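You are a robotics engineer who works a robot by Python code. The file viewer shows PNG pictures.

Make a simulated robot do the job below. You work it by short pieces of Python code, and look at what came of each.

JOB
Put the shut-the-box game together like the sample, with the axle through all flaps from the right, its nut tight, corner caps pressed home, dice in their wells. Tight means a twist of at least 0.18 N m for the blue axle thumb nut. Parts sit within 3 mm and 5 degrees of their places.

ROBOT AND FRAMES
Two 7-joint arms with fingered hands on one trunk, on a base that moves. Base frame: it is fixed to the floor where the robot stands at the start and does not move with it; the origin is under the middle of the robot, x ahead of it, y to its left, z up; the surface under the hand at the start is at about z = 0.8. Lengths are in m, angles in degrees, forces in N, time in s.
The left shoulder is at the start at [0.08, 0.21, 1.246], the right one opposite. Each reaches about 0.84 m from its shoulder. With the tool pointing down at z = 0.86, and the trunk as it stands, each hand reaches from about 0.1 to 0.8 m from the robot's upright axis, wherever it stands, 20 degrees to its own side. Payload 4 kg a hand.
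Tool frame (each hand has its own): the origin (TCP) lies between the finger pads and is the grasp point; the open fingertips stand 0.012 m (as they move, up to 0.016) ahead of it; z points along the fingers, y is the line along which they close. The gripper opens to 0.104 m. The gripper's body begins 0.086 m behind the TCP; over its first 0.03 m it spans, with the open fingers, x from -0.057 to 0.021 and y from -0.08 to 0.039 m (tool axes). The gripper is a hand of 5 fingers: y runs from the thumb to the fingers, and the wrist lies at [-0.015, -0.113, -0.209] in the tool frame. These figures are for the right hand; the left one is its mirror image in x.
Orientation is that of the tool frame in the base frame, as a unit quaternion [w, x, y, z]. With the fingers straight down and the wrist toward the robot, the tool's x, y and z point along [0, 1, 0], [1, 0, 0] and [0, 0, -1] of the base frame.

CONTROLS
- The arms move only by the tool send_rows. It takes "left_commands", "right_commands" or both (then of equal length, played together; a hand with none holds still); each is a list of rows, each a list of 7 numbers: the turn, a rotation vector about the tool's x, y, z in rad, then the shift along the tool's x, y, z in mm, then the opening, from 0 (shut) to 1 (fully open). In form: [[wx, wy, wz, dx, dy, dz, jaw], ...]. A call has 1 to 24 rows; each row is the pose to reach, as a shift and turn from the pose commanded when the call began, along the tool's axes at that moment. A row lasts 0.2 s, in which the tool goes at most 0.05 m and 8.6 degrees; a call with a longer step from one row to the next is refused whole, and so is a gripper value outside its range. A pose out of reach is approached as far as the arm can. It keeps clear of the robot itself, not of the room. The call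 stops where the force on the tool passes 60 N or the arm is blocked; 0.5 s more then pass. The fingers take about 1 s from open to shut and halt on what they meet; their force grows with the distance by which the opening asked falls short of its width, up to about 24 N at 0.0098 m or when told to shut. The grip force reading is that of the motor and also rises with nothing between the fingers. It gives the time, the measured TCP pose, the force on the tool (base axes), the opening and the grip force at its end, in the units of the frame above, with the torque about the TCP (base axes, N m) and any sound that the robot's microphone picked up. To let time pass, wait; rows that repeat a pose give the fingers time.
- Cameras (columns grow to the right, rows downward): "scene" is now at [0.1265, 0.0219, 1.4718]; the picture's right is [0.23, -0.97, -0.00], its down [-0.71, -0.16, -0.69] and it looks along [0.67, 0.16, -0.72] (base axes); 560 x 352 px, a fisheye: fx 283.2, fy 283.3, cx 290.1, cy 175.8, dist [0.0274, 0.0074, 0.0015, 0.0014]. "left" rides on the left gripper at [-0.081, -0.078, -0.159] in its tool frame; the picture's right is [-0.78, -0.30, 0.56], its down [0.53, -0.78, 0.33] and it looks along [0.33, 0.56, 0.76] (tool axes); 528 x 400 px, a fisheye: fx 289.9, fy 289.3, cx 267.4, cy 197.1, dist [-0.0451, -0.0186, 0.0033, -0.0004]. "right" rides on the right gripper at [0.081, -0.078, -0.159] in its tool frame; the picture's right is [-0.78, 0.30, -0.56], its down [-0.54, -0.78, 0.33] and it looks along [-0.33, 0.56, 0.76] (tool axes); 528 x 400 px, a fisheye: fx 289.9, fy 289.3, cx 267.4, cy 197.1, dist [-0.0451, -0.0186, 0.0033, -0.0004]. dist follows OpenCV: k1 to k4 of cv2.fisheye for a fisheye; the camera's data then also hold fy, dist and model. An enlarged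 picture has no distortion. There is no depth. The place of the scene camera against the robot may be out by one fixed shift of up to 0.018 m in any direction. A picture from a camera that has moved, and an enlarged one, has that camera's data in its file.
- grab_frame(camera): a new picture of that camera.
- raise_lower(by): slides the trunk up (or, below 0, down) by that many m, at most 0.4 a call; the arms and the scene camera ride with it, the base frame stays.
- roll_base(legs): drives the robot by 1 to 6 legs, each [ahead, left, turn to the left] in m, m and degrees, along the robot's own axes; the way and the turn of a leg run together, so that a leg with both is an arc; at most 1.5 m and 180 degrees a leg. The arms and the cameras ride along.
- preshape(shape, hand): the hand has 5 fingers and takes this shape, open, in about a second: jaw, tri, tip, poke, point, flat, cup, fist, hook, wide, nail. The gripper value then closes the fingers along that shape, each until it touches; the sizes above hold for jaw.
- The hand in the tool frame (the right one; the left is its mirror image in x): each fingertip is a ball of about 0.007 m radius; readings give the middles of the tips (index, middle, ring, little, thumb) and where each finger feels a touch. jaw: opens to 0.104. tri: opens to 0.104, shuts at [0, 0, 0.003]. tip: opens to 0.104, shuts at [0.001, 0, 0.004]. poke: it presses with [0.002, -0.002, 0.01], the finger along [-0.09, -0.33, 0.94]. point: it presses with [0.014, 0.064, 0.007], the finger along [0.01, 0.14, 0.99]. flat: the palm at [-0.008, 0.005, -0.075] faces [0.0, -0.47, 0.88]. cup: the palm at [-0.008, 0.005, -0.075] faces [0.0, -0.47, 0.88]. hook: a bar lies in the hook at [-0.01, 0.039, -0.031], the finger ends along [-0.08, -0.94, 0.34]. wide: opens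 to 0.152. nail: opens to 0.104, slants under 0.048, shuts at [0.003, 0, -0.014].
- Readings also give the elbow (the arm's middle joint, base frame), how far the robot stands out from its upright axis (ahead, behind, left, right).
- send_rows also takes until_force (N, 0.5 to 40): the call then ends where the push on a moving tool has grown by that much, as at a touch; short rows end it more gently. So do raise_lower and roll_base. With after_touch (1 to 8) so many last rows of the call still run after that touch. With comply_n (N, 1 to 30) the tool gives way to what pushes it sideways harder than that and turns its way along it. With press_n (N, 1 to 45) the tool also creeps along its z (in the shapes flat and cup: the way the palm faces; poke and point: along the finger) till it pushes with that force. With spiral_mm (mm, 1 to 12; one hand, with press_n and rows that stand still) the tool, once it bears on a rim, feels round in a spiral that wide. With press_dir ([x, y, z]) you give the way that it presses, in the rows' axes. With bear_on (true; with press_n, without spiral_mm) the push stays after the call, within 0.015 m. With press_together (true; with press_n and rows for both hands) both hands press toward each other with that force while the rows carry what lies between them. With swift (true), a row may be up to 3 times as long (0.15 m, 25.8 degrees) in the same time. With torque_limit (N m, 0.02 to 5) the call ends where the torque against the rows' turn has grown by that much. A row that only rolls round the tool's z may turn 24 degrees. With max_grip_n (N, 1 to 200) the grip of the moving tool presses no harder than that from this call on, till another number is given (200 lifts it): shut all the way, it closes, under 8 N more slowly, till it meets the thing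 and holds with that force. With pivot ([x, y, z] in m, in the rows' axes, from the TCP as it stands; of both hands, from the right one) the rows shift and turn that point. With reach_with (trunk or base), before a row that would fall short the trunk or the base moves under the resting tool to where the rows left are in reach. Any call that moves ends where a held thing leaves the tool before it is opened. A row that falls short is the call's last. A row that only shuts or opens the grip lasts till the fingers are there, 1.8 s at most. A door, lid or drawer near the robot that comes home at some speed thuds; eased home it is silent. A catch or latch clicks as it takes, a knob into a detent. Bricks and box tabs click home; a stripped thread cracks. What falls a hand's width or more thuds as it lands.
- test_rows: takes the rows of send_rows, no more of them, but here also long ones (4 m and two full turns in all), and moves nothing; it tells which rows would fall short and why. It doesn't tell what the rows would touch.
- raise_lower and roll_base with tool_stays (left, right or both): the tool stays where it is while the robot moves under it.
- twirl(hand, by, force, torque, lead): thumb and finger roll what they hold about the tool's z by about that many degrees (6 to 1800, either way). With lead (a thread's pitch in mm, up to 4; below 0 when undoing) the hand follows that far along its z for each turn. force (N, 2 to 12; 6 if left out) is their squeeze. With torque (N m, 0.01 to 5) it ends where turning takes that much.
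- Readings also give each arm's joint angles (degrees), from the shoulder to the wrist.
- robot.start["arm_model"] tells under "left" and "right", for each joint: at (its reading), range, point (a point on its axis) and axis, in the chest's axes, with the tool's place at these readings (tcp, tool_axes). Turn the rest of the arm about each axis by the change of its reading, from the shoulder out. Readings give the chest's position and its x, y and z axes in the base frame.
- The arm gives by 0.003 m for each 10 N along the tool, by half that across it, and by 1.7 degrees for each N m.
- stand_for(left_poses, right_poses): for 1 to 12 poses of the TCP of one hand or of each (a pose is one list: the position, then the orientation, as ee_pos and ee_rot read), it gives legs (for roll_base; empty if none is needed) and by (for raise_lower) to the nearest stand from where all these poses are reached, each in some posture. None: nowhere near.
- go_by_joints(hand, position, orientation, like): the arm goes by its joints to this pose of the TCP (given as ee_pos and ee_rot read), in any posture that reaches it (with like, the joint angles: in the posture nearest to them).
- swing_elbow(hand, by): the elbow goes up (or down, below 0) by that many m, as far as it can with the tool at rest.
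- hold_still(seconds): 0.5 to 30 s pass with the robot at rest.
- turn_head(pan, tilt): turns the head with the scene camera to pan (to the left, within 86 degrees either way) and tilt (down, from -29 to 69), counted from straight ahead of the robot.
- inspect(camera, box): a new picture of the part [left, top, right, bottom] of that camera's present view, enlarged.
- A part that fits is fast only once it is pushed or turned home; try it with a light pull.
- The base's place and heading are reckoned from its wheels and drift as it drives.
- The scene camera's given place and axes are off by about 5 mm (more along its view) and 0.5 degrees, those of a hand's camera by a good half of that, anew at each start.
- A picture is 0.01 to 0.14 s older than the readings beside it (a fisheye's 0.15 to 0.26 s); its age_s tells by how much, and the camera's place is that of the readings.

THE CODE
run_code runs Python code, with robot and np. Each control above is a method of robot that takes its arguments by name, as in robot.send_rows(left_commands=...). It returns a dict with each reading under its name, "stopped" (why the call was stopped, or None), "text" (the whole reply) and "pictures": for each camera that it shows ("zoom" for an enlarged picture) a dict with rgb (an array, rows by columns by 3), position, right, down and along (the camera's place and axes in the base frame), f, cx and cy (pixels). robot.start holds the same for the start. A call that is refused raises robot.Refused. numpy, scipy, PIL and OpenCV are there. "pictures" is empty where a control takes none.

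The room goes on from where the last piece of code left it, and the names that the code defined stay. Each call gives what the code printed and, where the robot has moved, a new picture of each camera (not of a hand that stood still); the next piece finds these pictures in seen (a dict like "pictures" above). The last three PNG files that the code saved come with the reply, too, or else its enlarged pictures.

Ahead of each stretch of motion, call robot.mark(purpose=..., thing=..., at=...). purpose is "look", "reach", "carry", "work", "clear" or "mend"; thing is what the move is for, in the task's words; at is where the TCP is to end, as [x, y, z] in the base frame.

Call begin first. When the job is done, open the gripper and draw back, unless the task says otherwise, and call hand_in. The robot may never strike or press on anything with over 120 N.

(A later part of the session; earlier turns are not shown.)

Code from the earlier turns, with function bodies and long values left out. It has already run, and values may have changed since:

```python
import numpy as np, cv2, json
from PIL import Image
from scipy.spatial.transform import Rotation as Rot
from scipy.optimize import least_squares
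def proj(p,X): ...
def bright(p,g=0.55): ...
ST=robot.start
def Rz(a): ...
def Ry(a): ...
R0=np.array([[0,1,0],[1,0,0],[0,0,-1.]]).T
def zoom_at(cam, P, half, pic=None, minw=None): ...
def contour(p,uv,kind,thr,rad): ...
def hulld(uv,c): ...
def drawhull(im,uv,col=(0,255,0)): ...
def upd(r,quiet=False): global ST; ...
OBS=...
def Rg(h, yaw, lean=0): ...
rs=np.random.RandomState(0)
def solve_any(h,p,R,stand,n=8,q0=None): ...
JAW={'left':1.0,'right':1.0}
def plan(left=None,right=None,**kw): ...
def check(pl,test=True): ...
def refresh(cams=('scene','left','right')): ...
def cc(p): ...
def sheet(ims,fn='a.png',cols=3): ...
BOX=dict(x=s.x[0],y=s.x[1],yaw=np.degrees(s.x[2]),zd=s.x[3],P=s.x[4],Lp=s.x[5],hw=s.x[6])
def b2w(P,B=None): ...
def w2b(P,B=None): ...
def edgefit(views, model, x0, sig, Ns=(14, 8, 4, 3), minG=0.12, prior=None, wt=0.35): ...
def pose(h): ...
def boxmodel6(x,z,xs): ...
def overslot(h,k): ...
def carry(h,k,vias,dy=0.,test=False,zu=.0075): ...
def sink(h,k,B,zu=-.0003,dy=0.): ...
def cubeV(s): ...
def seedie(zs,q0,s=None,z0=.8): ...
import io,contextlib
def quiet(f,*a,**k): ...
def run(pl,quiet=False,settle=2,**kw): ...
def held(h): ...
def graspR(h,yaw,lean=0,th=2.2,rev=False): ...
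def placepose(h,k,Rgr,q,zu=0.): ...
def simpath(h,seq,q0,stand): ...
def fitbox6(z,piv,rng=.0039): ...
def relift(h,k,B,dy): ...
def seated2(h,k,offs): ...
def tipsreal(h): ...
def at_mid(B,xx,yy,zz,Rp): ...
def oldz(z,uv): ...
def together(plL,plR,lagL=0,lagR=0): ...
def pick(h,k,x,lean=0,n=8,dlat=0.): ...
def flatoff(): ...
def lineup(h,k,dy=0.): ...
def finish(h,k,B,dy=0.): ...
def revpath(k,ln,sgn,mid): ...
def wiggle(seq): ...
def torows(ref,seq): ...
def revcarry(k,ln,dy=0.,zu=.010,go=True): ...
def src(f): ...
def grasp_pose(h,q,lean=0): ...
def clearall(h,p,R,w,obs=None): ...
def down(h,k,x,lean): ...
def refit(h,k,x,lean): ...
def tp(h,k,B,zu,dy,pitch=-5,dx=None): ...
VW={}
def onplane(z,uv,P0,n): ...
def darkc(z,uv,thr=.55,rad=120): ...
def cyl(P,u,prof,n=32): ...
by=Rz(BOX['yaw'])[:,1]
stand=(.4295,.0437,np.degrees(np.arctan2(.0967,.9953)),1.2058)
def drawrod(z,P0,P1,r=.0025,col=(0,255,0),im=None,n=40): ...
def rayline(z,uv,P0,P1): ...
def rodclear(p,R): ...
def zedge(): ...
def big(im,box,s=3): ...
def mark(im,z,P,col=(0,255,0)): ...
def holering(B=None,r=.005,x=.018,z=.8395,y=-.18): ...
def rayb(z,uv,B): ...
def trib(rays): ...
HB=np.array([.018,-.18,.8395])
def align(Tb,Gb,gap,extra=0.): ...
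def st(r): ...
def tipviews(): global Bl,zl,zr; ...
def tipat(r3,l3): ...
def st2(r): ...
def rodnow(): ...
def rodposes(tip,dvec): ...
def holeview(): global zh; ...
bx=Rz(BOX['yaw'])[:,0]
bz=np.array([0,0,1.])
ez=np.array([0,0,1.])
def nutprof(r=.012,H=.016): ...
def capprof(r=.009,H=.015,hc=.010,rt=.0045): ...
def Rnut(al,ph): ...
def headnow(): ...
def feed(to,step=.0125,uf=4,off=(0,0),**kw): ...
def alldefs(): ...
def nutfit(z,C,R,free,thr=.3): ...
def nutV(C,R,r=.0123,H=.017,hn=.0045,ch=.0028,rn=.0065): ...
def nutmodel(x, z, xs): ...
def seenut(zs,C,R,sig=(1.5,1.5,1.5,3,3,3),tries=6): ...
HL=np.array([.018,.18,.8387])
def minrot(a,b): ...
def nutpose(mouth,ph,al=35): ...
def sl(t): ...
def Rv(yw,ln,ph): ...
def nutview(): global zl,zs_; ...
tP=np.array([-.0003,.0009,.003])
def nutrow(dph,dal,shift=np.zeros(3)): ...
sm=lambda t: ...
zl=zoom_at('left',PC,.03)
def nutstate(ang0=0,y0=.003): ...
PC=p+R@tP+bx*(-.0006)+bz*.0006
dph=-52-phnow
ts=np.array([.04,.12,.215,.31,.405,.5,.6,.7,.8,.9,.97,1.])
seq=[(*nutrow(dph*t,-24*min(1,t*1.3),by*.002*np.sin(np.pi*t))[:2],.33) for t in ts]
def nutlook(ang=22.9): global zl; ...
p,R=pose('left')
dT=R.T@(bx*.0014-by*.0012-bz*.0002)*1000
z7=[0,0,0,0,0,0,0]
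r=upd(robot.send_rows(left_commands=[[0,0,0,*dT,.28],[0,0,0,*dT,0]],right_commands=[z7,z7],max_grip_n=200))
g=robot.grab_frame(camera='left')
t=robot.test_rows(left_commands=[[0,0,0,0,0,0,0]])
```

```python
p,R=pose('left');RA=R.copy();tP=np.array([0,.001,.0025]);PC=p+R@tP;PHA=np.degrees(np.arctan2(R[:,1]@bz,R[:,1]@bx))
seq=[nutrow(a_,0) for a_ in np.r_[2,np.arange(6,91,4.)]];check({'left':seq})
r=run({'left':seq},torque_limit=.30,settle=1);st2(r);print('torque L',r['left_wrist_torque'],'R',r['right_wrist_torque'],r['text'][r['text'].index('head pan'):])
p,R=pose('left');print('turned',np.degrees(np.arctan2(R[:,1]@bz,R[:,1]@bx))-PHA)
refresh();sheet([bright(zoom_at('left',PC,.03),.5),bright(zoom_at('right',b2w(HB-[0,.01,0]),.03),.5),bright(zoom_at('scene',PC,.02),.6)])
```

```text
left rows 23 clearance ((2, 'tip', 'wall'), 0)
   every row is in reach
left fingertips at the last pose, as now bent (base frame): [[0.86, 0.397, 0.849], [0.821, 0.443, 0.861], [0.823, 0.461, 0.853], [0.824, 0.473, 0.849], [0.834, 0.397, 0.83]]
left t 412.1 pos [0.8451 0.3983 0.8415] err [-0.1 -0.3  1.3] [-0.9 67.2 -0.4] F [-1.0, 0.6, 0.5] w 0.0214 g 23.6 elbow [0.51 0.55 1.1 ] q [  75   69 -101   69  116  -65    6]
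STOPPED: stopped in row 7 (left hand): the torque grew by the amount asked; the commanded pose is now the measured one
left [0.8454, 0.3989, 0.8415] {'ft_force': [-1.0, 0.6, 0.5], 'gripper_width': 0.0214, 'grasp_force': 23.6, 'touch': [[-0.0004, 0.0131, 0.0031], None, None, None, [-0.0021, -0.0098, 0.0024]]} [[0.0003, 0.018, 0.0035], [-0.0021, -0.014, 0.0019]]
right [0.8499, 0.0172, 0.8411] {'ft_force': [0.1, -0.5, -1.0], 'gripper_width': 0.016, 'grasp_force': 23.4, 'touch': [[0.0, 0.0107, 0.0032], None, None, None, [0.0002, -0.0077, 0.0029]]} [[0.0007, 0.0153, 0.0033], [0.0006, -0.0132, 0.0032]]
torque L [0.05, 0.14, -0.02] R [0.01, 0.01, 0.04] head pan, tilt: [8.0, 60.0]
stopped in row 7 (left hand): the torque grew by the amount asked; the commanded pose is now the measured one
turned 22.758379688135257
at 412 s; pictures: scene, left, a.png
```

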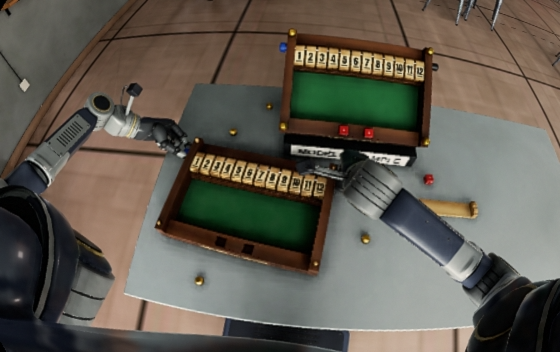

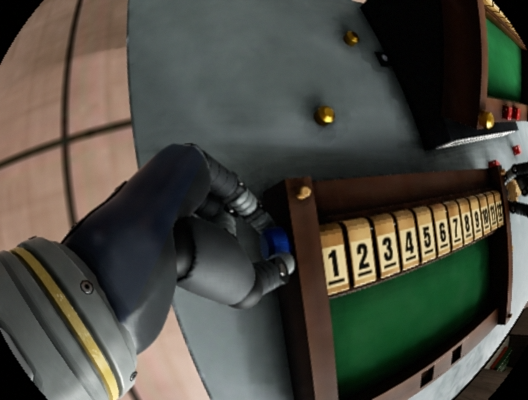

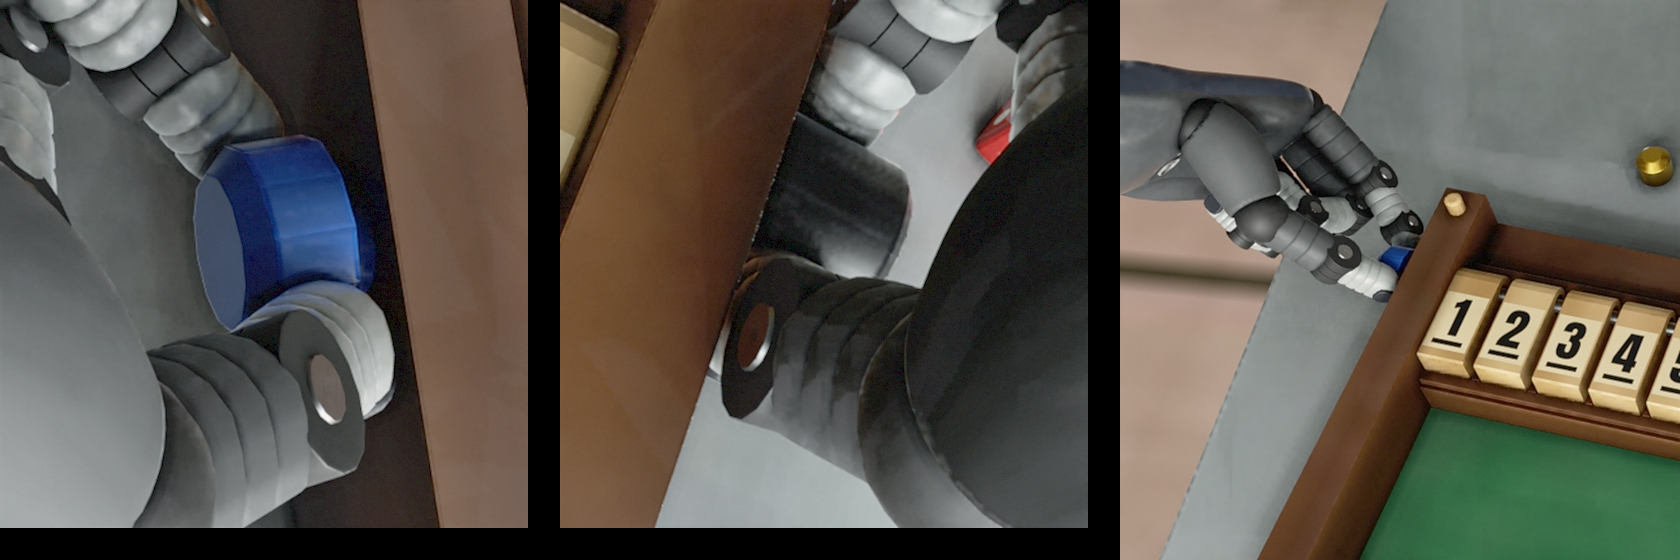

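```python
C=nutlook(8);C=nutlook(18)
```

```text
49 [0.2 0.4 1.5] pinch from mouth [-1.4 11.1 -0.6] angle 6.548693466637691
52 [0.3 0.3 1.5] pinch from mouth [-1.4 11.1 -0.6] angle 23.50804588143423
at 412 s; pictures: a.png
```

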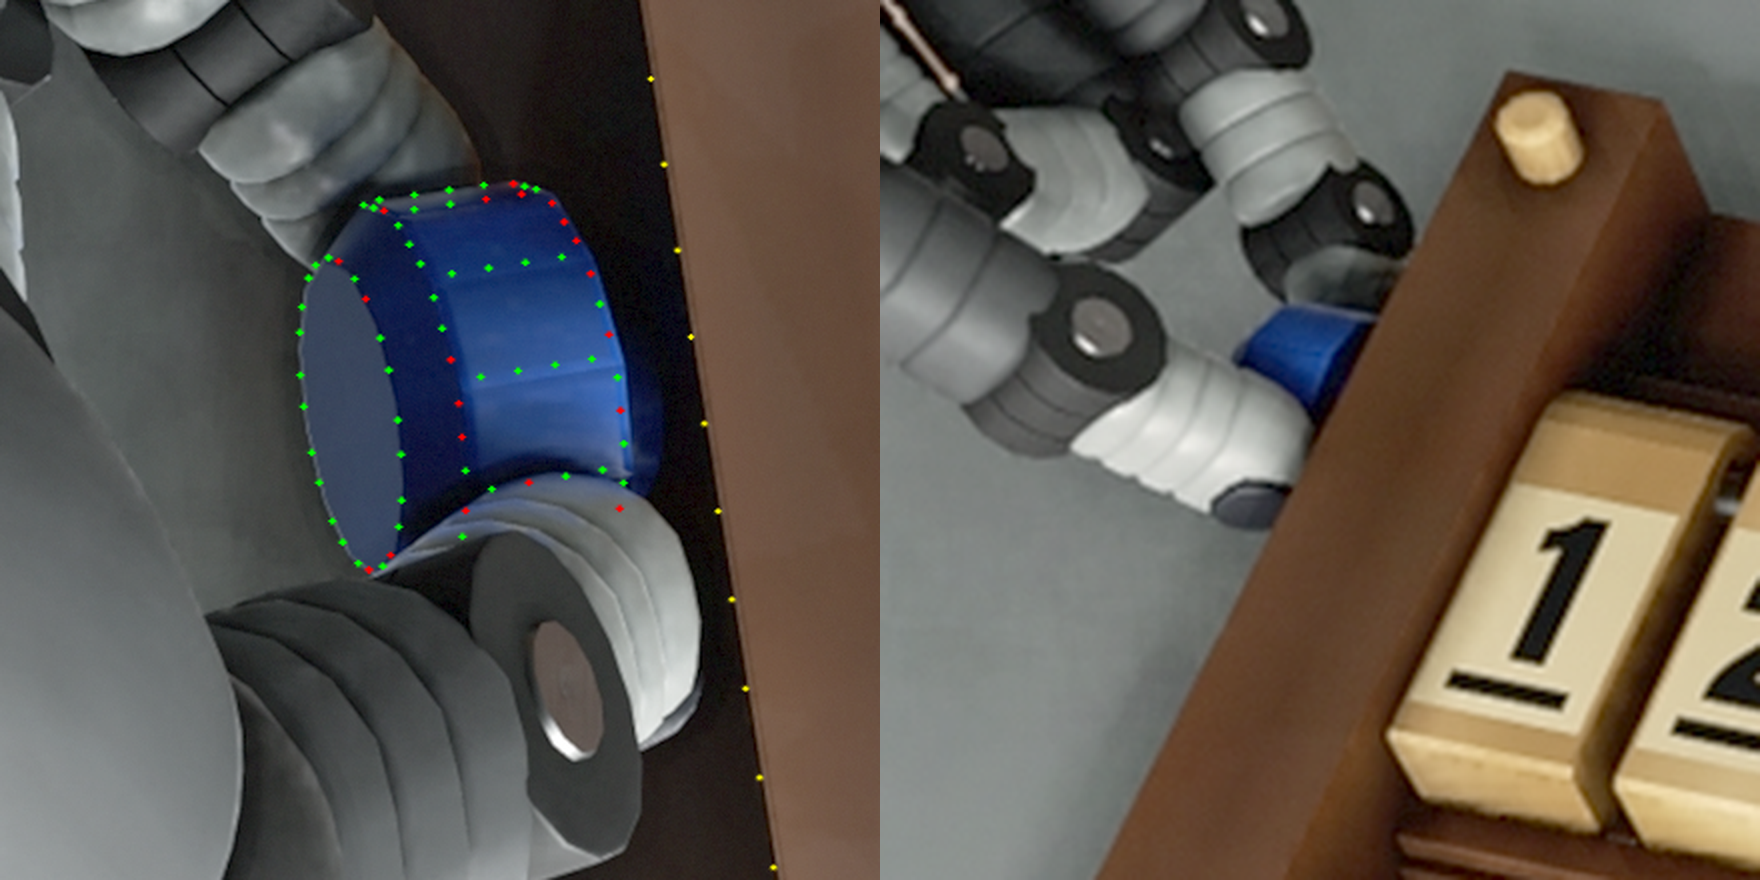

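```python
p,R=pose('left');RA=R.copy();tP=np.array([-.0006,.0012,.0027]);PC=p+R@tP;PHA=np.degrees(np.arctan2(R[:,1]@bz,R[:,1]@bx))
seq=[nutrow(a_,0) for a_ in (3,7,11,15,19)]
r=run({'left':seq},torque_limit=.2,settle=0);st2(r);print('torque L',r['left_wrist_torque'],'R',r['right_wrist_torque'],r['text'][r['text'].index('head pan'):])
p,R=pose('left');print('turned',np.degrees(np.arctan2(R[:,1]@bz,R[:,1]@bx))-PHA)
C=nutlook(26)
```

```text
left t 413.5 pos [0.843  0.399  0.8413] err [-1.5  0.7 -0.1] [ 0.1 -0.3  0.2] F [0.9, -1.6, 1.6] w 0.0208 g 24.3 elbow [0.46 0.53 1.05] q [ 87  61 -99  76 115 -56 -11]
left [0.8454, 0.3997, 0.8417] {'ft_force': [0.9, -1.6, 1.6], 'gripper_width': 0.0208, 'grasp_force': 24.3, 'touch': [[-0.0002, 0.0136, 0.0038], None, None, None, [-0.0012, -0.0099, 0.002]]} [[-0.0011, 0.018, 0.0038], [-0.0023, -0.0153, 0.0021]]
right [0.8499, 0.0171, 0.8411] {'ft_force': [0.2, -1.8, -1.6], 'gripper_width': 0.016, 'grasp_force': 23.9, 'touch': [[-0.0001, 0.0109, 0.0033], None, None, None, [0.0004, -0.0077, 0.0028]]} [[0.0007, 0.0153, 0.0033], [0.0006, -0.0132, 0.0032]]
torque L [-0.02, 0.25, 0.04] R [-0.02, -0.06, 0.04] head pan, tilt: [8.0, 60.0]
turned 19.301305633322414
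63 [-1.9  0.7  0.8] pinch from mouth [-0.3 10.9  0.2] angle 17.1609496185891
at 413 s; pictures: scene, left, a.png
```

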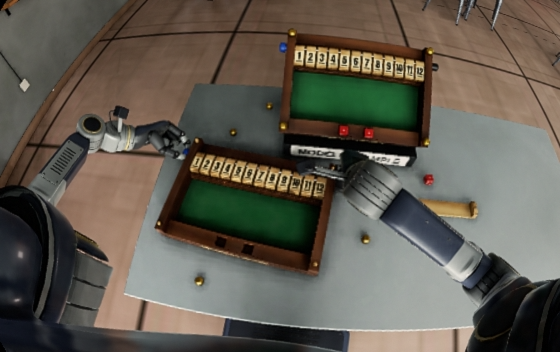

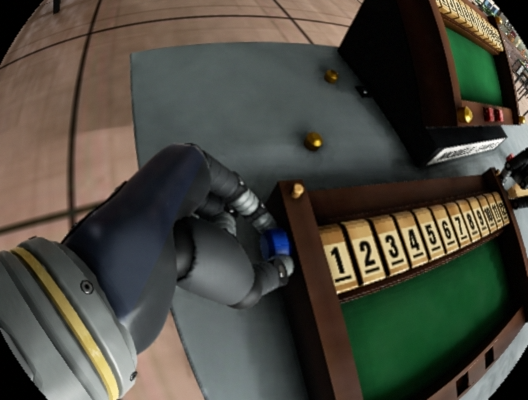

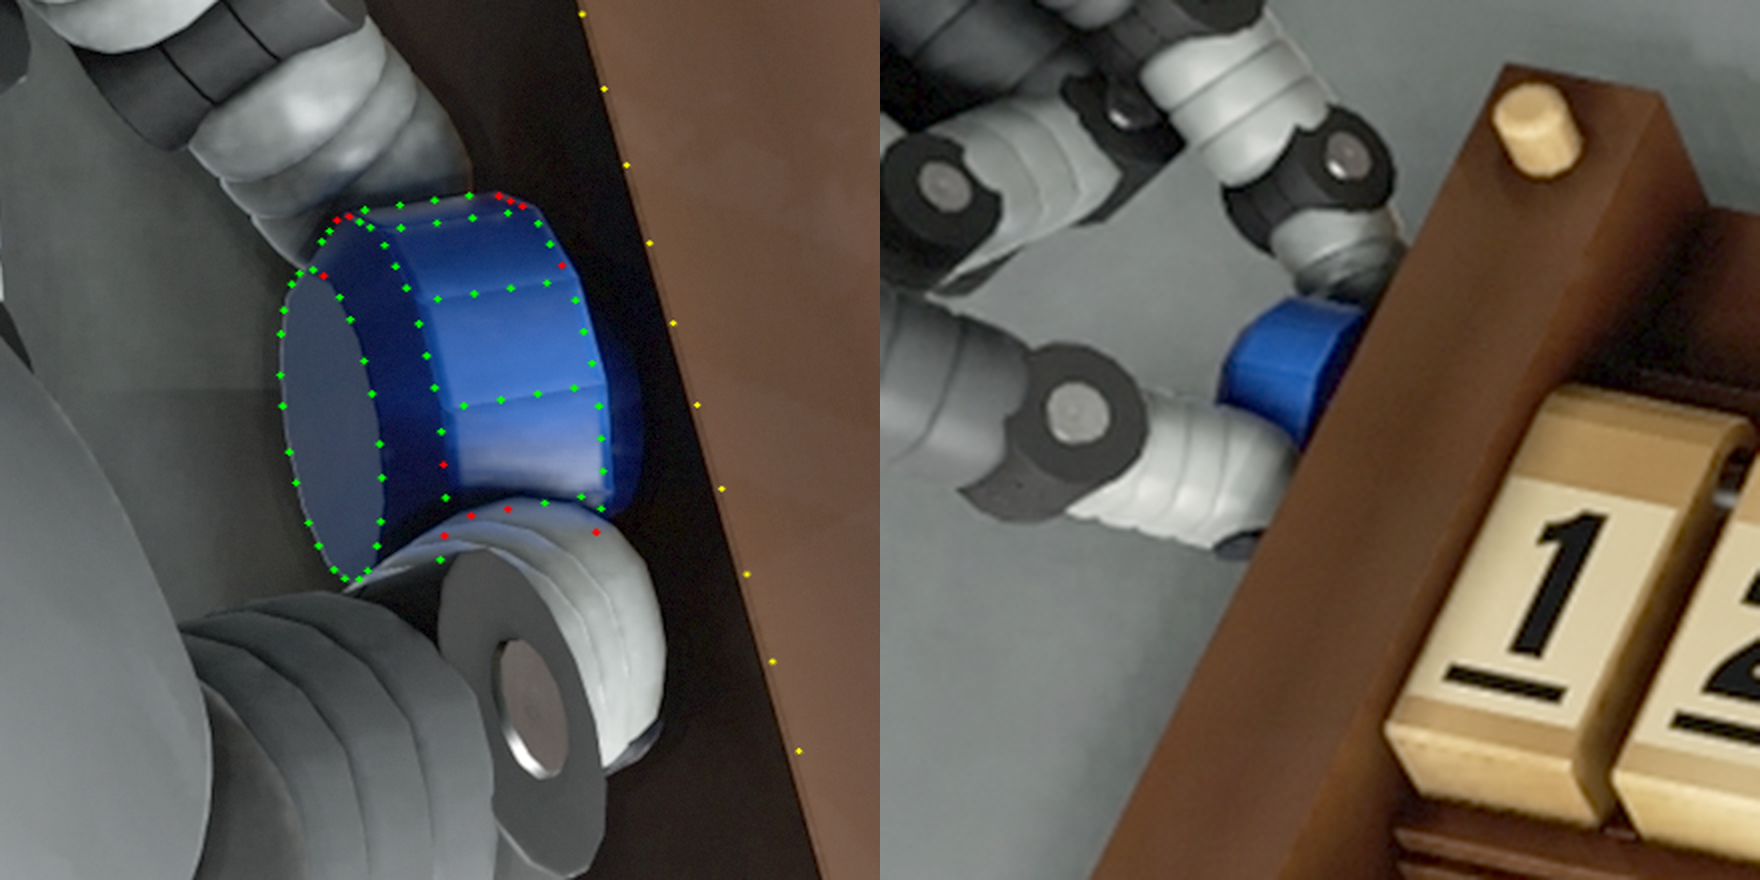

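```python
CAP={'A':np.array([.5684,.258,.8]),'B':np.array([.7486,-.068,.8]),'C':np.array([.9594,.313,.8]),'D':np.array([1.075,.245,.8])}
PEG={k:b2w([x_,y_,.8523]) for k,(x_,y_) in dict(BL=(.049,.17),BR=(.049,-.17),FL=(-.177,.17),FR=(-.177,-.17)).items()}
OBS.append(('nut',b2w([.018,.19,.839]),Rz(BOX['yaw']),np.array([.012,.009,.012])));OBS.append(('head',b2w([.018,-.19,.839]),Rz(BOX['yaw']),np.array([.01,.01,.01])))
tC=np.array([0,.0003,.0040])
def Rcap(h,yaw,lean=0):return Rz(yaw)@Ry(-2.2)@R0@Ry(lean if h=='right' else -lean)
print(Rcap('left',0)@[0,1,0])
def cappose(h,C,yaw,lean=0,hz=.0092):
    R=Rcap(h,yaw,lean);return C+[0,0,hz]-R@tC,R
def worst(h,p,R,w,skip=()):return sorted((v,k) for k,v in clearall(h,p,R,w,[o for o in OBS if o[0] not in skip]).items())[:2]
for hh,k,pg_,yws in(('left','C','BL',(0,-20,-40)),('left','D','BR',(0,-20,-40,-60)),('left','A','FL',(-30,-60,-90,-120)),('right','B','FR',(0,20,40,60))):
    for yw in yws:
      for ln in((0,12) if k=='D' else (0,)):
        p,R=cappose(hh,CAP[k],yw,ln);p2,R2=cappose(hh,PEG[pg_],yw,ln);q,d=solve_any(hh,p,R,stand);q2,d2=solve_any(hh,p2,R2,stand)
        print(hh,k,yw,ln,worst(hh,p,R,.032,('table',)),round(d,2),q is not None,'| peg',worst(hh,p2,R2,.018,('peg','wall')),round(d2,2),q2 is not None)
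```

```text
[0.9993 0.     0.0384]
left C 0 0 [((41, 'wall'), 'thumb'), ((50, 'peg'), 'wrist')] 0.4 True | peg [((7, 'nut'), 'tip'), ((24, 'nut'), 'thumb')] 0.33 True
left C -20 0 [((32, 'wall'), 'thumb'), ((45, 'peg'), 'wrist')] 0.42 True | peg [((3, 'nut'), 'tip'), ((23, 'nut'), 'thumb')] 0.36 True
left C -40 0 [((29, 'wall'), 'thumb'), ((48, 'peg'), 'wrist')] 0.46 True | peg [((4, 'nut'), 'tip'), ((23, 'nut'), 'thumb')] 0.39 True
left D 0 0 [((8, 'sample'), 'cam'), ((26, 'sample'), 'palm')] 0.5 True | peg [((8, 'head'), 'tip'), ((19, 'sample'), 'index')] 0.37 True
left D 0 12 [((19, 'sample'), 'cam'), ((44, 'stand'), 'index')] 0.51 True | peg [((8, 'head'), 'tip'), ((18, 'sample'), 'index')] 0.35 True
left D -20 0 [((21, 'sample'), 'cam'), ((23, 'stand'), 'index')] 0.52 True | peg [((13, 'head'), 'tip'), ((24, 'sample'), 'index')] 0.36 True
left D -20 12 [((31, 'stand'), 'index'), ((37, 'stand'), 'tip')] 0.54 True | peg [((12, 'head'), 'tip'), ((15, 'sample'), 'curl')] 0.36 True
left D -40 0 [((14, 'stand'), 'index'), ((20, 'sample'), 'palm')] 0.54 True | peg [((17, 'head'), 'tip'), ((24, 'sample'), 'curl')] 0.37 True
left D -40 12 [((20, 'stand'), 'index'), ((29, 'stand'), 'tip')] 0.58 True | peg [((10, 'sample'), 'curl'), ((17, 'head'), 'tip')] 0.38 True
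left D -60 0 [((10, 'stand'), 'index'), ((17, 'sample'), 'palm')] 0.58 True | peg [((22, 'head'), 'tip'), ((24, 'sample'), 'curl')] 0.39 True
left D -60 12 [((13, 'stand'), 'index'), ((23, 'stand'), 'tip')] 0.62 False | peg [((8, 'sample'), 'curl'), ((22, 'head'), 'tip')] 0.42 True
left A -30 0 [((38, 'front'), 'index'), ((40, 'front'), 'curl')] 0.2 True | peg [((23, 'front'), 'tip'), ((45, 'front'), 'index')] 0.24 True
left A -60 0 [((37, 'front'), 'curl'), ((51, 'front'), 'index')] 0.22 True | peg [((23, 'front'), 'tip'), ((45, 'front'), 'index')] 0.29 True
left A -90 0 [((37, 'front'), 'curl'), ((58, 'front'), 'thumb')] 0.24 True | peg [((23, 'front'), 'tip'), ((45, 'front'), 'index')] 0.33 True
left A -120 0 [((38, 'front'), 'curl'), ((41, 'front'), 'thumb')] 0.26 True | peg [((23, 'front'), 'tip'), ((45, 'front'), 'index')] 0.35 True
right B 0 0 [((71, 'wall'), 'thumb'), ((75, 'head'), 'index')] 0.23 True | peg [((23, 'front'), 'tip'), ((45, 'front'), 'thumb')] 0.22 True
right B 20 0 [((62, 'wall'), 'index'), ((73, 'wall'), 'tip')] 0.22 True | peg [((23, 'front'), 'tip'), ((45, 'front'), 'index')] 0.19 True
right B 40 0 [((51, 'wall'), 'index'), ((65, 'wall'), 'tip')] 0.23 True | peg [((23, 'front'), 'tip'), ((45, 'front'), 'index')] 0.18 True
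right B 60 0 [((43, 'wall'), 'index'), ((59, 'wall'), 'tip')] 0.26 True | peg [((23, 'front'), 'tip'), ((45, 'front'), 'index')] 0.18 True
at 413 s; pictures: none, as the robot has not moved
```

```python
YL,YR=-5,60
pC,RC=cappose('left',CAP['C'],YL);pB,RB=cappose('right',CAP['B'],YR)
p,R=pose('left');plL=plan(left=[(p+by*.022+bz*.012,None,.34),(p+[.03,.0,.07],Rg('left',YL,22),.34),(pC+[-.005,.005,.065],RC,.33),(pC+[0,0,.03],RC,.33)],v=.035,blend=.025);plL['left']=[(p,R,.33)]+plL['left']
p,R=pose('right');plR=plan(right=[(p-by*.012+bz*.035,None,.33),(pB+[.01,.01,.06],Rcap('right',YR-10),.33),(pB+[0,0,.03],RB,.33)],v=.035,blend=.025);plR['right']=[(p,R,.31)]+plR['right']
pl=together(plL,plR);check(pl)
for hh in pl:print(hh,[worst(hh,p,R,j*.104)[0] for p,R,j in pl[hh]])
p2,R2=cappose('right',PEG['FR'],YR);check({'right':pl['right']+plan(right=[(pB+[0,0,.03],RB,0),(pB,RB,0),(pB+[0,0,.08],RB,0),(p2+[0,0,.03],R2,0),(p2,R2,0)])['right'][-10:]})
```

```text
left rows 12 clearance ((-12, 'tip', 'nut'), 1)
   every row is in reach
left fingertips at the last pose, as now bent (base frame): [[0.979, 0.31, 0.841], [0.956, 0.321, 0.903], [0.956, 0.338, 0.91], [0.955, 0.35, 0.914], [0.946, 0.312, 0.841]]
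right rows 12 clearance ((-9, 'tip', 'head'), 1)
   every row is in reach
right fingertips at the last pose, as now bent (base frame): [[0.755, -0.055, 0.84], [0.753, -0.077, 0.901], [0.766, -0.087, 0.908], [0.776, -0.093, 0.913], [0.742, -0.079, 0.839]]
left [((1, 'nut'), 'tip'), ((-12, 'nut'), 'tip'), ((1, 'nut'), 'tip'), ((12, 'nut'), 'tip'), ((23, 'nut'), 'tip'), ((34, 'peg'), 'tip'), ((40, 'peg'), 'tip'), ((26, 'peg'), 'tip'), ((33, 'wall'), 'tip'), ((52, 'wall'), 'tip'), ((52, 'wall'), 'thumb'), ((51, 'wall'), 'thumb')]
right [((0, 'wall'), 'tip'), ((-9, 'head'), 'tip'), ((8, 'head'), 'tip'), ((16, 'head'), 'tip'), ((18, 'head'), 'tip'), ((23, 'head'), 'tip'), ((34, 'head'), 'tip'), ((47, 'wall'), 'tip'), ((54, 'wall'), 'tip'), ((58, 'wall'), 'tip'), ((56, 'wall'), 'index'), ((51, 'table'), 'thumb')]
right rows 22 clearance ((-9, 'tip', 'head'), 1)
   every row is in reach
right fingertips at the last pose, as now bent (base frame): [[0.662, 0.046, 0.862], [0.66, 0.024, 0.923], [0.674, 0.013, 0.93], [0.684, 0.007, 0.935], [0.649, 0.021, 0.861]]
at 413 s; pictures: scene
```

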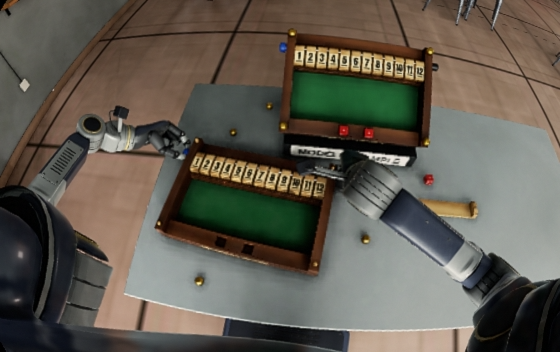

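```python
JAW['left']=.33;JAW['right']=.31
p,R=pose('left');plL=plan(left=[(p+by*.022+bz*.014,None,.34),(p+[.03,.005,.07],Rg('left',YL,22),.34),(pC+[-.005,.005,.065],RC,.33),(pC+[0,0,.03],RC,.33)],v=.035,blend=.025);plL['left']=[(p,R,.33)]*2+plL['left']
p,R=pose('right');plR=plan(right=[(p-by*.012+bz*.035,None,.33),(pB+[.01,.01,.06],Rcap('right',YR-10),.33),(pB+[0,0,.03],RB,.33)],v=.035,blend=.025);plR['right']=[(p,R,.31)]*2+plR['right']
pl=together(plL,plR)
for hh in pl:print(hh,[worst(hh,p,R,j*.104)[0][0][0] for p,R,j in pl[hh]])
robot.mark(purpose='reach',thing='corner caps',at=list(pC))
r=run(pl);refresh()
CP=(.0087,.0155,.011,.0041)
def seecap(h,C,thr=.25,half=.03,cam=None):
    z=zoom_at(cam or h,C+[0,0,.008],half);c=contour(z,proj(cc(z),C+[0,0,.008]),'gold',thr,150)
    def f(x):
        e=hulld(proj(cc(z),cyl(C+[x[0]*.001,x[1]*.001,0],ez,capprof(*CP))),c);return np.where(e<0,np.maximum(e,-1.5)+.03*e,np.minimum(e,2.5)+.1*e)
    s=min((least_squares(f,x0,loss='soft_l1') for x0 in [[.01,.01],[1.5,0],[-1.5,0],[0,1.5],[0,-1.5],[3,3],[-3,3],[3,-3],[-3,-3]]),key=lambda s:s.cost);C2=C+[s.x[0]*.001,s.x[1]*.001,0]
    im=bright(z,.6).copy();drawhull(im,proj(cc(z),cyl(C2,ez,capprof(*CP))));print(h,'cap',C2,'moved',np.round(s.x,1),'res',round(np.abs(s.fun).mean(),2));return C2,im
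CAP['C'],i1=seecap('left',CAP['C']);CAP['B'],i2=seecap('right',CAP['B'])
sheet([i1,i2,bright(zoom_at('scene',b2w([.018,.17,.84]),.03),.6),bright(zoom_at('scene',b2w([.018,-.17,.84]),.03),.6)],cols=2)
```

```text
left [1, 1, 1, 10, 18, 30, 41, 34, 24, 34, 53, 52, 51]
right [0, 0, 2, 14, 16, 19, 24, 35, 48, 54, 58, 56, 51]
left t 418.2 pos [0.9604 0.3117 0.8436] err [ 1.5 -1.4  0.4] [-0.  -0.3 -0.3] F [0.3, 0.2, 0.0] w 0.0332 g 0.0 elbow [0.62 0.53 1.13] q [  55   75 -107   92   45  -43   47]
right t 418.2 pos [ 0.7476 -0.0685  0.8429] err [-0.8 -0.1 -0.3] [-0.2 -0.1 -0.2] F [0.2, -0.5, 0.6] w 0.0364 g 0.0 elbow [ 0.59 -0.45  1.14] q [  80   77 -130  128   46  -31   10]
left cap [0.9592 0.3144 0.8   ] moved [-0.2  1.4] res 1.1
right cap [ 0.7476 -0.0683  0.8   ] moved [-1.  -0.3] res 1.27
at 418 s; pictures: scene, right, left, a.png
```

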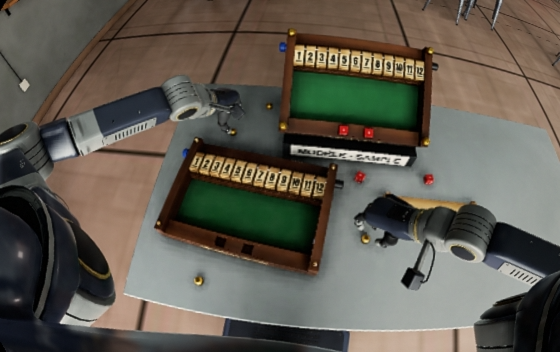

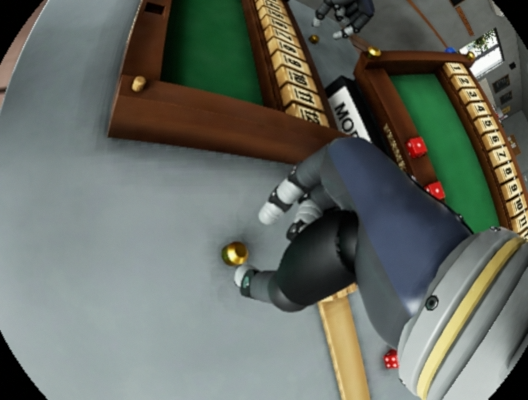

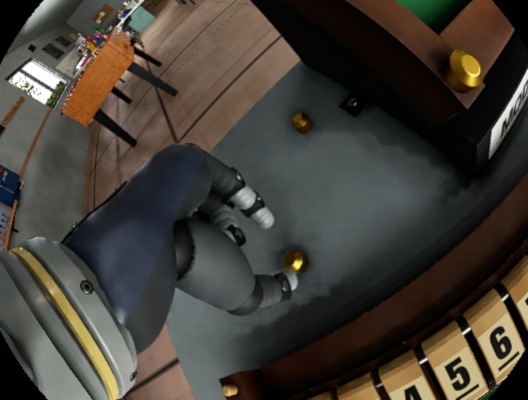

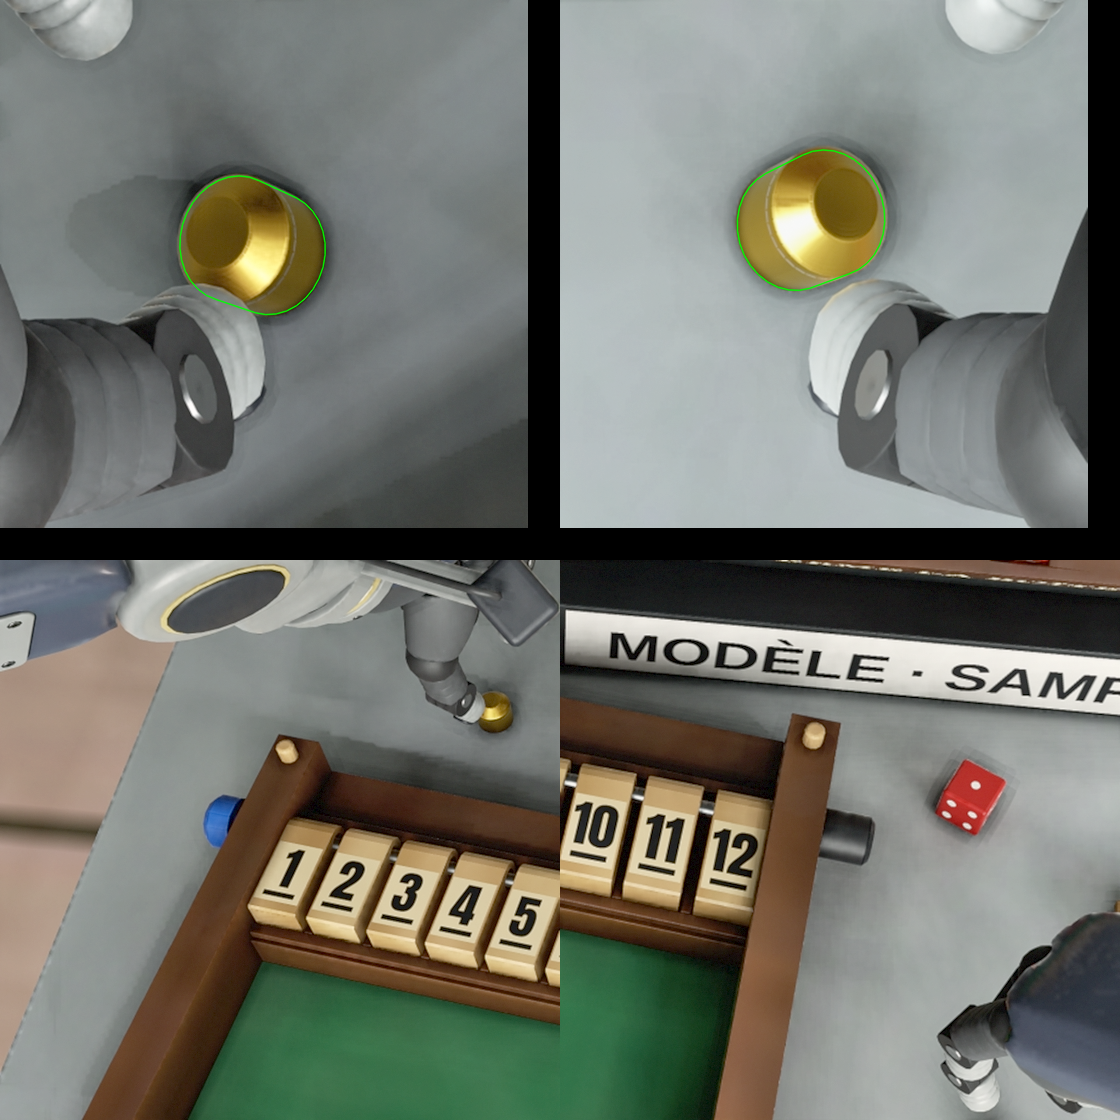

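```python
def Rcap(h,yaw,lean=0):return Rz(yaw)@Ry(-1.0)@R0@Ry(lean if h=='right' else -lean)
tC=np.array([0,.0005,.0027])
def capdown(d):
    pl={}
    for hh,(k,yw,ln) in d.items():
        p,R=cappose(hh,CAP[k],yw,ln,.0100);pl[hh]=[(p+[0,0,.012],R,.29),(p,R,.27)]
    r=run(plan(**pl,v=.015,blend=.005,ramp=1.5));ims=[];off={}
    for hh,(k,yw,ln) in d.items():
        C,im=seecap(hh,CAP[k]);p,R=pose(hh);ims.append(im);off[hh]=C+[0,0,.0092]-(p+R@tC);CAP[k]=C
        print(hh,'to go mm',np.round(off[hh]*1000,1),'ee z',ST[hh+'_ee_pos'][2],'touch',r.get(hh+'_touch'),r.get(hh+'_mean force'))
    return off,ims
off,ims=capdown({'left':('C',YL,0),'right':('B',YR,0)});sheet(ims)
```

```text
left t 419.4 pos [0.9585 0.3145 0.8146] err [-0.1  0.1  2. ] [-0.  -0.1  0. ] F [0.6, 0.0, -0.5] w 0.0273 g 0.2 elbow [0.62 0.51 1.11] q [  54   72 -108   88   44  -41   46]
right t 419.4 pos [ 0.7473 -0.0676  0.8137] err [-0.   1.2  1. ] [ 0.1 -0.   0.3] F [0.3, 0.7, 2.1] w 0.0283 g 0.1 elbow [ 0.59 -0.44  1.12] q [  79   73 -133  124   43  -30    9]
left cap [0.9586 0.3143 0.8   ] moved [-0.6 -0.1] res 1.41
left to go mm [-0.5 -0.2 -2.8] ee z 0.814 touch None [-0.05, 0.07, -0.48]
right cap [ 0.7486 -0.0684  0.8   ] moved [ 1.  -0.1] res 1.8
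right to go mm [ 1.1 -1.3 -1.8] ee z 0.8129 touch [None, None, None, None, [0.0032, -0.0252, 0.0119]] [-0.17, 0.23, 0.51]
at 419 s; pictures: scene, right, left, a.png
```

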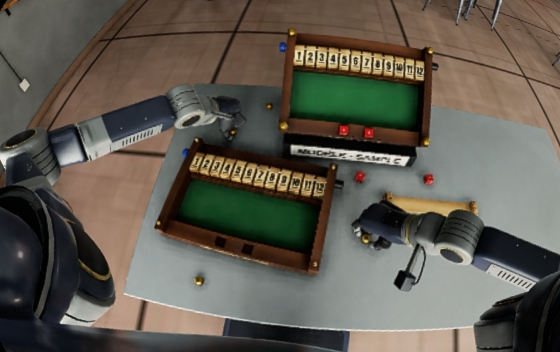

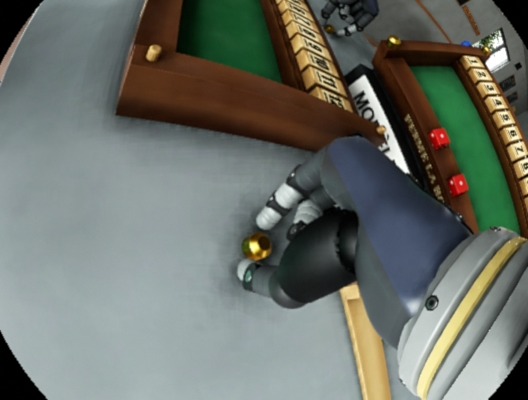

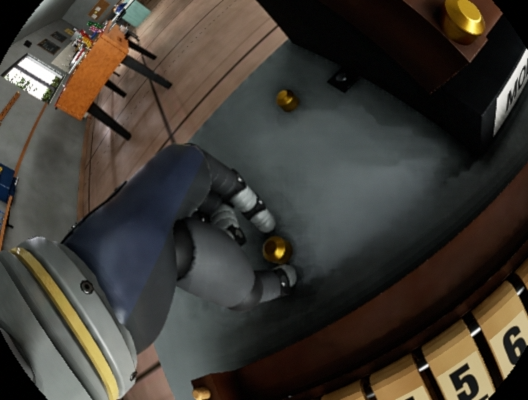

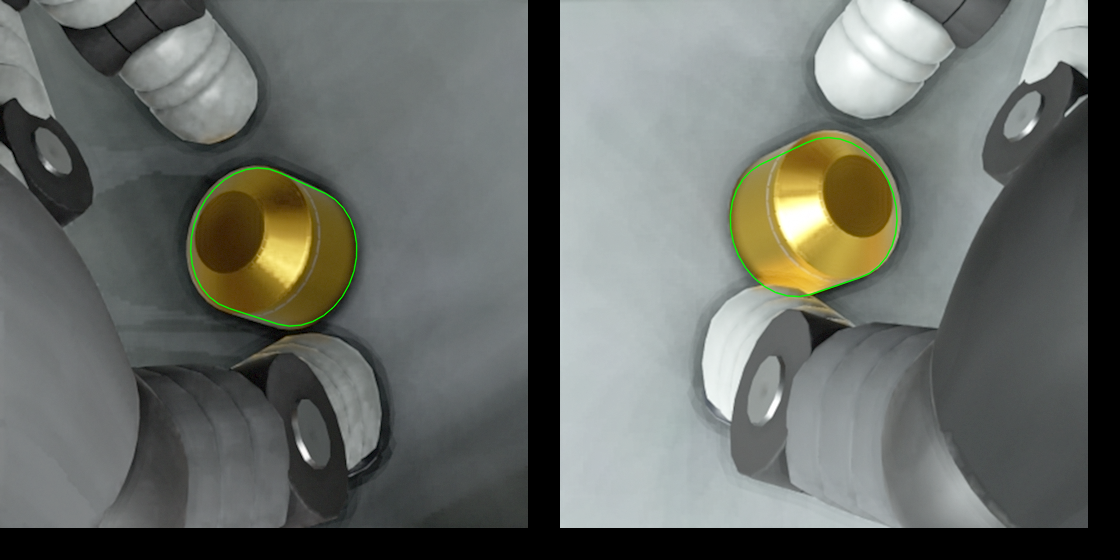

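```python
vs=[zoom_at('left',CAP['C']+[0,0,.008],.03),zoom_at('right',CAP['B']+[0,0,.008],.03),VW['capC_l'],VW['capD_l']];P0=[CAP['C'][:2],CAP['B'][:2],CAP['C'][:2],CAP['D'][:2]]
cs=[contour(z,proj(cc(z),np.r_[p_,.808]),'gold',.14,130) for z,p_ in zip(vs,P0)]
def f(x):return np.concatenate([hulld(proj(cc(z),cyl(np.r_[x[4+2*i:6+2*i],.8],ez,capprof(*x[:4]))),c) for i,(z,c) in enumerate(zip(vs,cs))])
s=least_squares(f,np.r_[.009,.016,.011,.0045,np.ravel(P0)],x_scale=.001,loss='cauchy');print('cap',s.x[:4],s.x[4:].reshape(-1,2),np.median(np.abs(s.fun)))
CP=tuple(s.x[:4]);seecap.__defaults__=(.15,.03,None)
def capclose(d,dz,n=14):
    cm={}
    for hh,k in d.items():
        C,im=seecap(hh,CAP[k]);CAP[k]=C;p,R=pose(hh);o=C-(p+R@tC);o[2]=dz[hh];dT=R.T@o*1000;print(hh,np.round(dT,1));cm[hh+'_commands']=[[0,0,0,*dT,.22],[0,0,0,*dT,0]];JAW[hh]=0.
    r=upd(robot.send_rows(**cm,max_grip_n=n));refresh();ims=[]
    for hh,k in d.items():
        C,im=seecap(hh,CAP[k]);p,R=pose(hh);CH[hh]=(R.T@(C-p),R.T);ims.append(im);print(hh,'cap base in tool',np.round(CH[hh][0]*1000,1),'touch',r.get(hh+'_touch'),r[hh+'_ft_force'],r[hh+'_gripper_width'])
    return ims
CH={}
ims=capclose({'left':'C','right':'B'},{'left':-.0018,'right':-.0002});sheet(ims)
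```

```text
cap [0.0091 0.0151 0.0106 0.0044] [[ 0.9587  0.3147]
 [ 0.7489 -0.068 ]
 [ 0.9596  0.3121]
 [ 1.0757  0.2444]] 0.5925824646075739
left cap [0.9587 0.3147 0.8   ] moved [0.1 0.4] res 1.63
left [ 0.2 -0.4  1.8]
right cap [ 0.7489 -0.068   0.8   ] moved [0.2 0.4] res 1.31
right [-1.5 -0.1  0.2]
left cap [0.9602 0.3153 0.8   ] moved [1.5 0.6] res 1.13
left cap base in tool [-0.9  1.1 12.7] touch [[-0.0008, 0.01, 0.0043], None, None, None, [0.0001, -0.0082, 0.0028]] [0.4, -0.2, 0.7] 0.0147
right cap [ 0.7478 -0.0669  0.8   ] moved [-1.   1.1] res 1.09
right cap base in tool [ 2.5  0.7 11.7] touch [[0.0017, 0.0106, 0.0035], None, None, None, [0.0026, -0.011, 0.0059]] [1.1, -0.9, 3.1] 0.0211
at 421 s; pictures: scene, right, left, a.png
```

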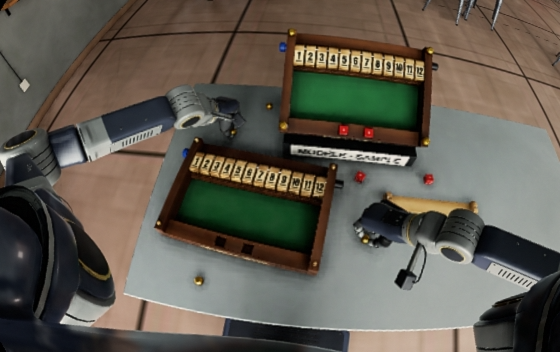

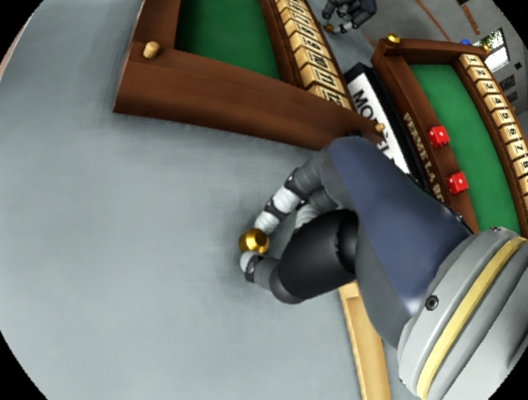

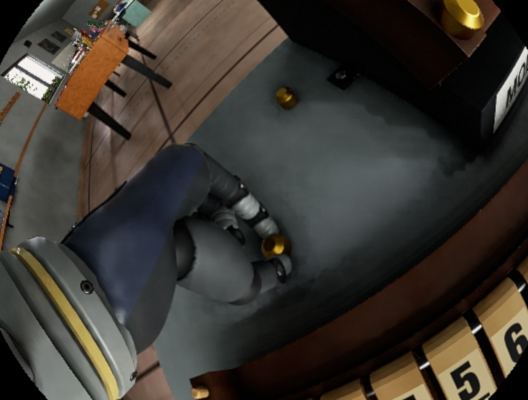

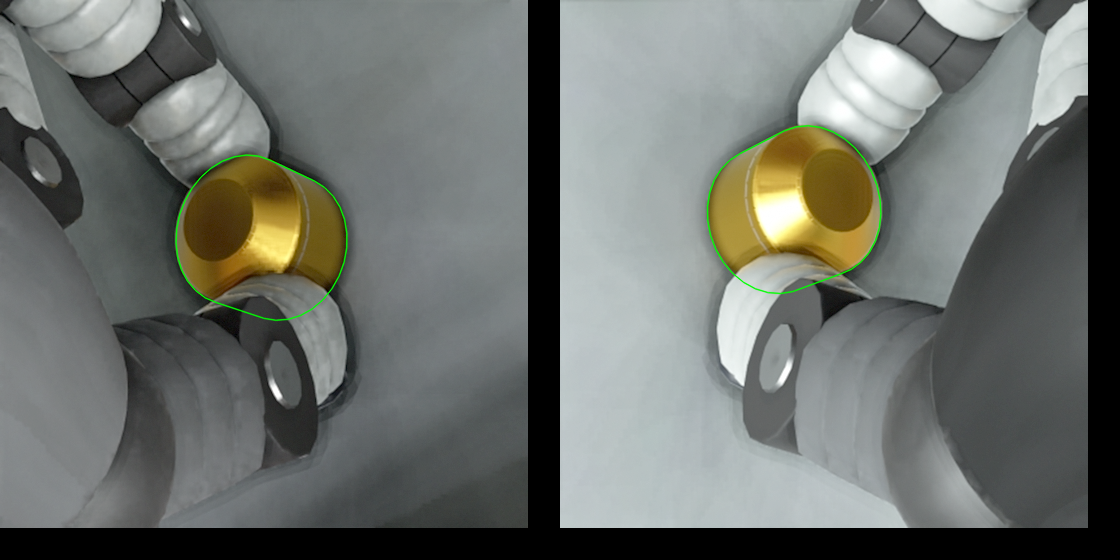

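```python
def capcarry(d,up=.021,vias={},test=True):
    pl={}
    for hh,pg_ in d.items():
        p0,R=pose(hh);R1=vias.get(hh+'R',R);p1=PEG[pg_]+[0,0,up]-R1@CH[hh][0]
        pl[hh]=[(np.r_[p0[:2]*.93+p1[:2]*.07,p0[2]+.055],None,0)]+vias.get(hh,[])+[(p1*.8+np.r_[p0[:2],p1[2]]*.2+[0,0,.02] if hh not in vias else p1+[0,0,.02],R1,0),(p1,R1,0)]
    pl=plan(**pl,v=.033,blend=.025,ramp=2);check(pl,test)
    for hh in pl:print(hh,[worst(hh,p,R,.018)[0][0][0] for p,R,j in pl[hh]])
    return pl
pl=capcarry({'left':'BL','right':'FR'});robot.mark(purpose='carry',thing='corner caps',at=list(pl['left'][-1][0]-[0,0,.021]))
r=run(pl);st2(r)
def revmodel(x,z,xs):
    C0,prof,R0_=z['rev'];Rr=Rot.from_rotvec(np.radians(np.r_[x[3:5],0])).as_matrix()@R0_;C=C0+x[:3]*.001
    if z.get('_rk')!=tuple(xs):
        Rs=Rot.from_rotvec(np.radians(np.r_[xs[3:5],0])).as_matrix()@R0_;Cs=C0+xs[:3]*.001;cam=Rs.T@(cc(z)['position']-Cs);E=[];t=np.linspace(0,2*np.pi,36,endpoint=False)
        def fv(i,a):
            if i<0:return cam[2]<prof[0][0]
            if i>=len(prof)-1:return cam[2]>prof[-1][0]
            (z0,r0),(z1,r1)=prof[i],prof[i+1];n=np.array([(z1-z0)*np.cos(a),(z1-z0)*np.sin(a),r0-r1]);return (cam-[r0*np.cos(a),r0*np.sin(a),z0])@n>0
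        for i,(z0,r0) in enumerate(prof):
            for a in t:
                v0,v1=fv(i-1,a),fv(i,a)
                if (v0!=v1) or (v0 and v1 and i in z.get('inner',())):E.append(([r0*np.cos(a),r0*np.sin(a),z0],[-np.sin(a),np.cos(a),0]))
        a0=np.arctan2(cam[1],cam[0]);(z0,r0),(z1,r1)=prof[0],prof[1];da=np.arccos(min(1,r0/np.hypot(*cam[:2])))
        for a in(a0+da,a0-da):
            for f_ in np.linspace(.1,.9,7):E.append(([r0*np.cos(a),r0*np.sin(a),z0+(z1-z0)*f_],[0,0,1.]))
        P=np.array([e[0] for e in E]);T_=np.array([e[1] for e in E]);k=np.ones(len(P),bool)
        if z.get('mask') is not None:
            uv=np.clip(proj(cc(z),P@Rs.T+Cs),0,np.array(z['mask'].shape[::-1])-1).astype(int);k=z['mask'][uv[:,1],uv[:,0]]>0
        z['_rk']=tuple(xs);z['_rp']=(P[k],T_[k])
    P,T_=z['_rp'];return P@Rr.T+C,T_@Rr.T,np.zeros(len(P))
def seerev(z,C,prof,R=np.eye(3),sig=(2,2,.01,.01,.01),tries=10,inner=(),mask=None):
    z['rev']=(np.array(C),prof,R);z['inner']=inner;z['mask']=mask;best=None;sig=np.array(sig,float)
    for i in range(tries):
        z.pop('_rk',None);x0=rs.normal(0,.7,5)*sig*(i>0);x,out=edgefit([z],revmodel,x0,sig,Ns=(9,5,3,3),prior=np.zeros(5),minG=.06)
        if best is None or out[0][1]>best[0]:best=(out[0][1],x,out[0][0])
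    n,x,im=best;return C+x[:3]*.001,Rot.from_rotvec(np.radians(np.r_[x[3:5],0])).as_matrix()@R,x,n,im
def pegcap(hh,pg_):
    p,R=pose(hh);C=p+R@CH[hh][0];z=zoom_at(hh,(C+PEG[pg_])/2+[0,0,.007],.03);return z,C,R@CH[hh][1]
zz=[pegcap('left','BL'),pegcap('right','FR')];ims=[]
for (z,C,Rc),pg_ in zip(zz,('BL','FR')):
    im=bright(z,.6).copy();mark(im,z,cyl(PEG[pg_],ez,[(0,.004),(.008,.004)],16));drawhull(im,proj(cc(z),cyl(C,Rc[:,2],capprof(*CP))));ims.append(big(im,(44,44,484,484),2))
Image.fromarray(np.hstack(ims)).save('a.png')
```

```text
left rows 8 clearance ((14, 'tip', 'peg'), 7)
   every row is in reach
left fingertips at the last pose, as now bent (base frame): [[0.89, 0.374, 0.881], [0.872, 0.385, 0.935], [0.87, 0.401, 0.943], [0.87, 0.412, 0.95], [0.863, 0.377, 0.883]]
right rows 8 clearance ((13, 'tip', 'peg'), 7)
   every row is in reach
right fingertips at the last pose, as now bent (base frame): [[0.665, 0.044, 0.882], [0.662, 0.022, 0.942], [0.676, 0.012, 0.949], [0.686, 0.006, 0.955], [0.651, 0.019, 0.883]]
left [28, 44, 54, 39, 31, 29, 19, 16]
right [28, 51, 58, 42, 36, 36, 20, 15]
left t 423.8 pos [0.8767 0.3736 0.8842] err [ 0.4 -2.9 -1.7] [-0.  0.  0.] F [0.1, -0.4, -1.0] w 0.0132 g 13.9 elbow [0.52 0.56 1.17] q [  75   83 -108  107   55  -41   37]
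right t 423.8 pos [0.6599 0.0295 0.8868] err [ 2.1 -1.   1.8] [-0.1 -0.2 -0.2] F [0.8, 0.4, -0.3] w 0.018 g 6.4 elbow [ 0.65 -0.37  1.02] q [  63   53 -130  142   17  -68   36]
left [0.8764, 0.3752, 0.8833] {'ft_force': [0.1, -0.4, -1.0], 'mean force': [0.24, -0.05, -0.25], 'gripper_width': 0.0132, 'grasp_force': 13.9, 'touch': [[-0.0007, 0.01, 0.0027], None, None, None, [0.0004, -0.0076, 0.0019]]} [[0.0001, 0.0138, 0.0043], [-0.0001, -0.0123, 0.0014]]
right [0.6582, 0.0293, 0.8846] {'ft_force': [0.8, 0.4, -0.3], 'mean force': [-0.03, -0.07, -0.32], 'gripper_width': 0.018, 'grasp_force': 6.4, 'touch': [[0.0016, 0.0102, 0.0032], None, None, None, [0.0021, -0.0079, 0.0034]]} [[0.0008, 0.0135, 0.0032], [-0.0001, -0.0136, 0.0022]]
at 424 s; pictures: scene, right, left, a.png
```

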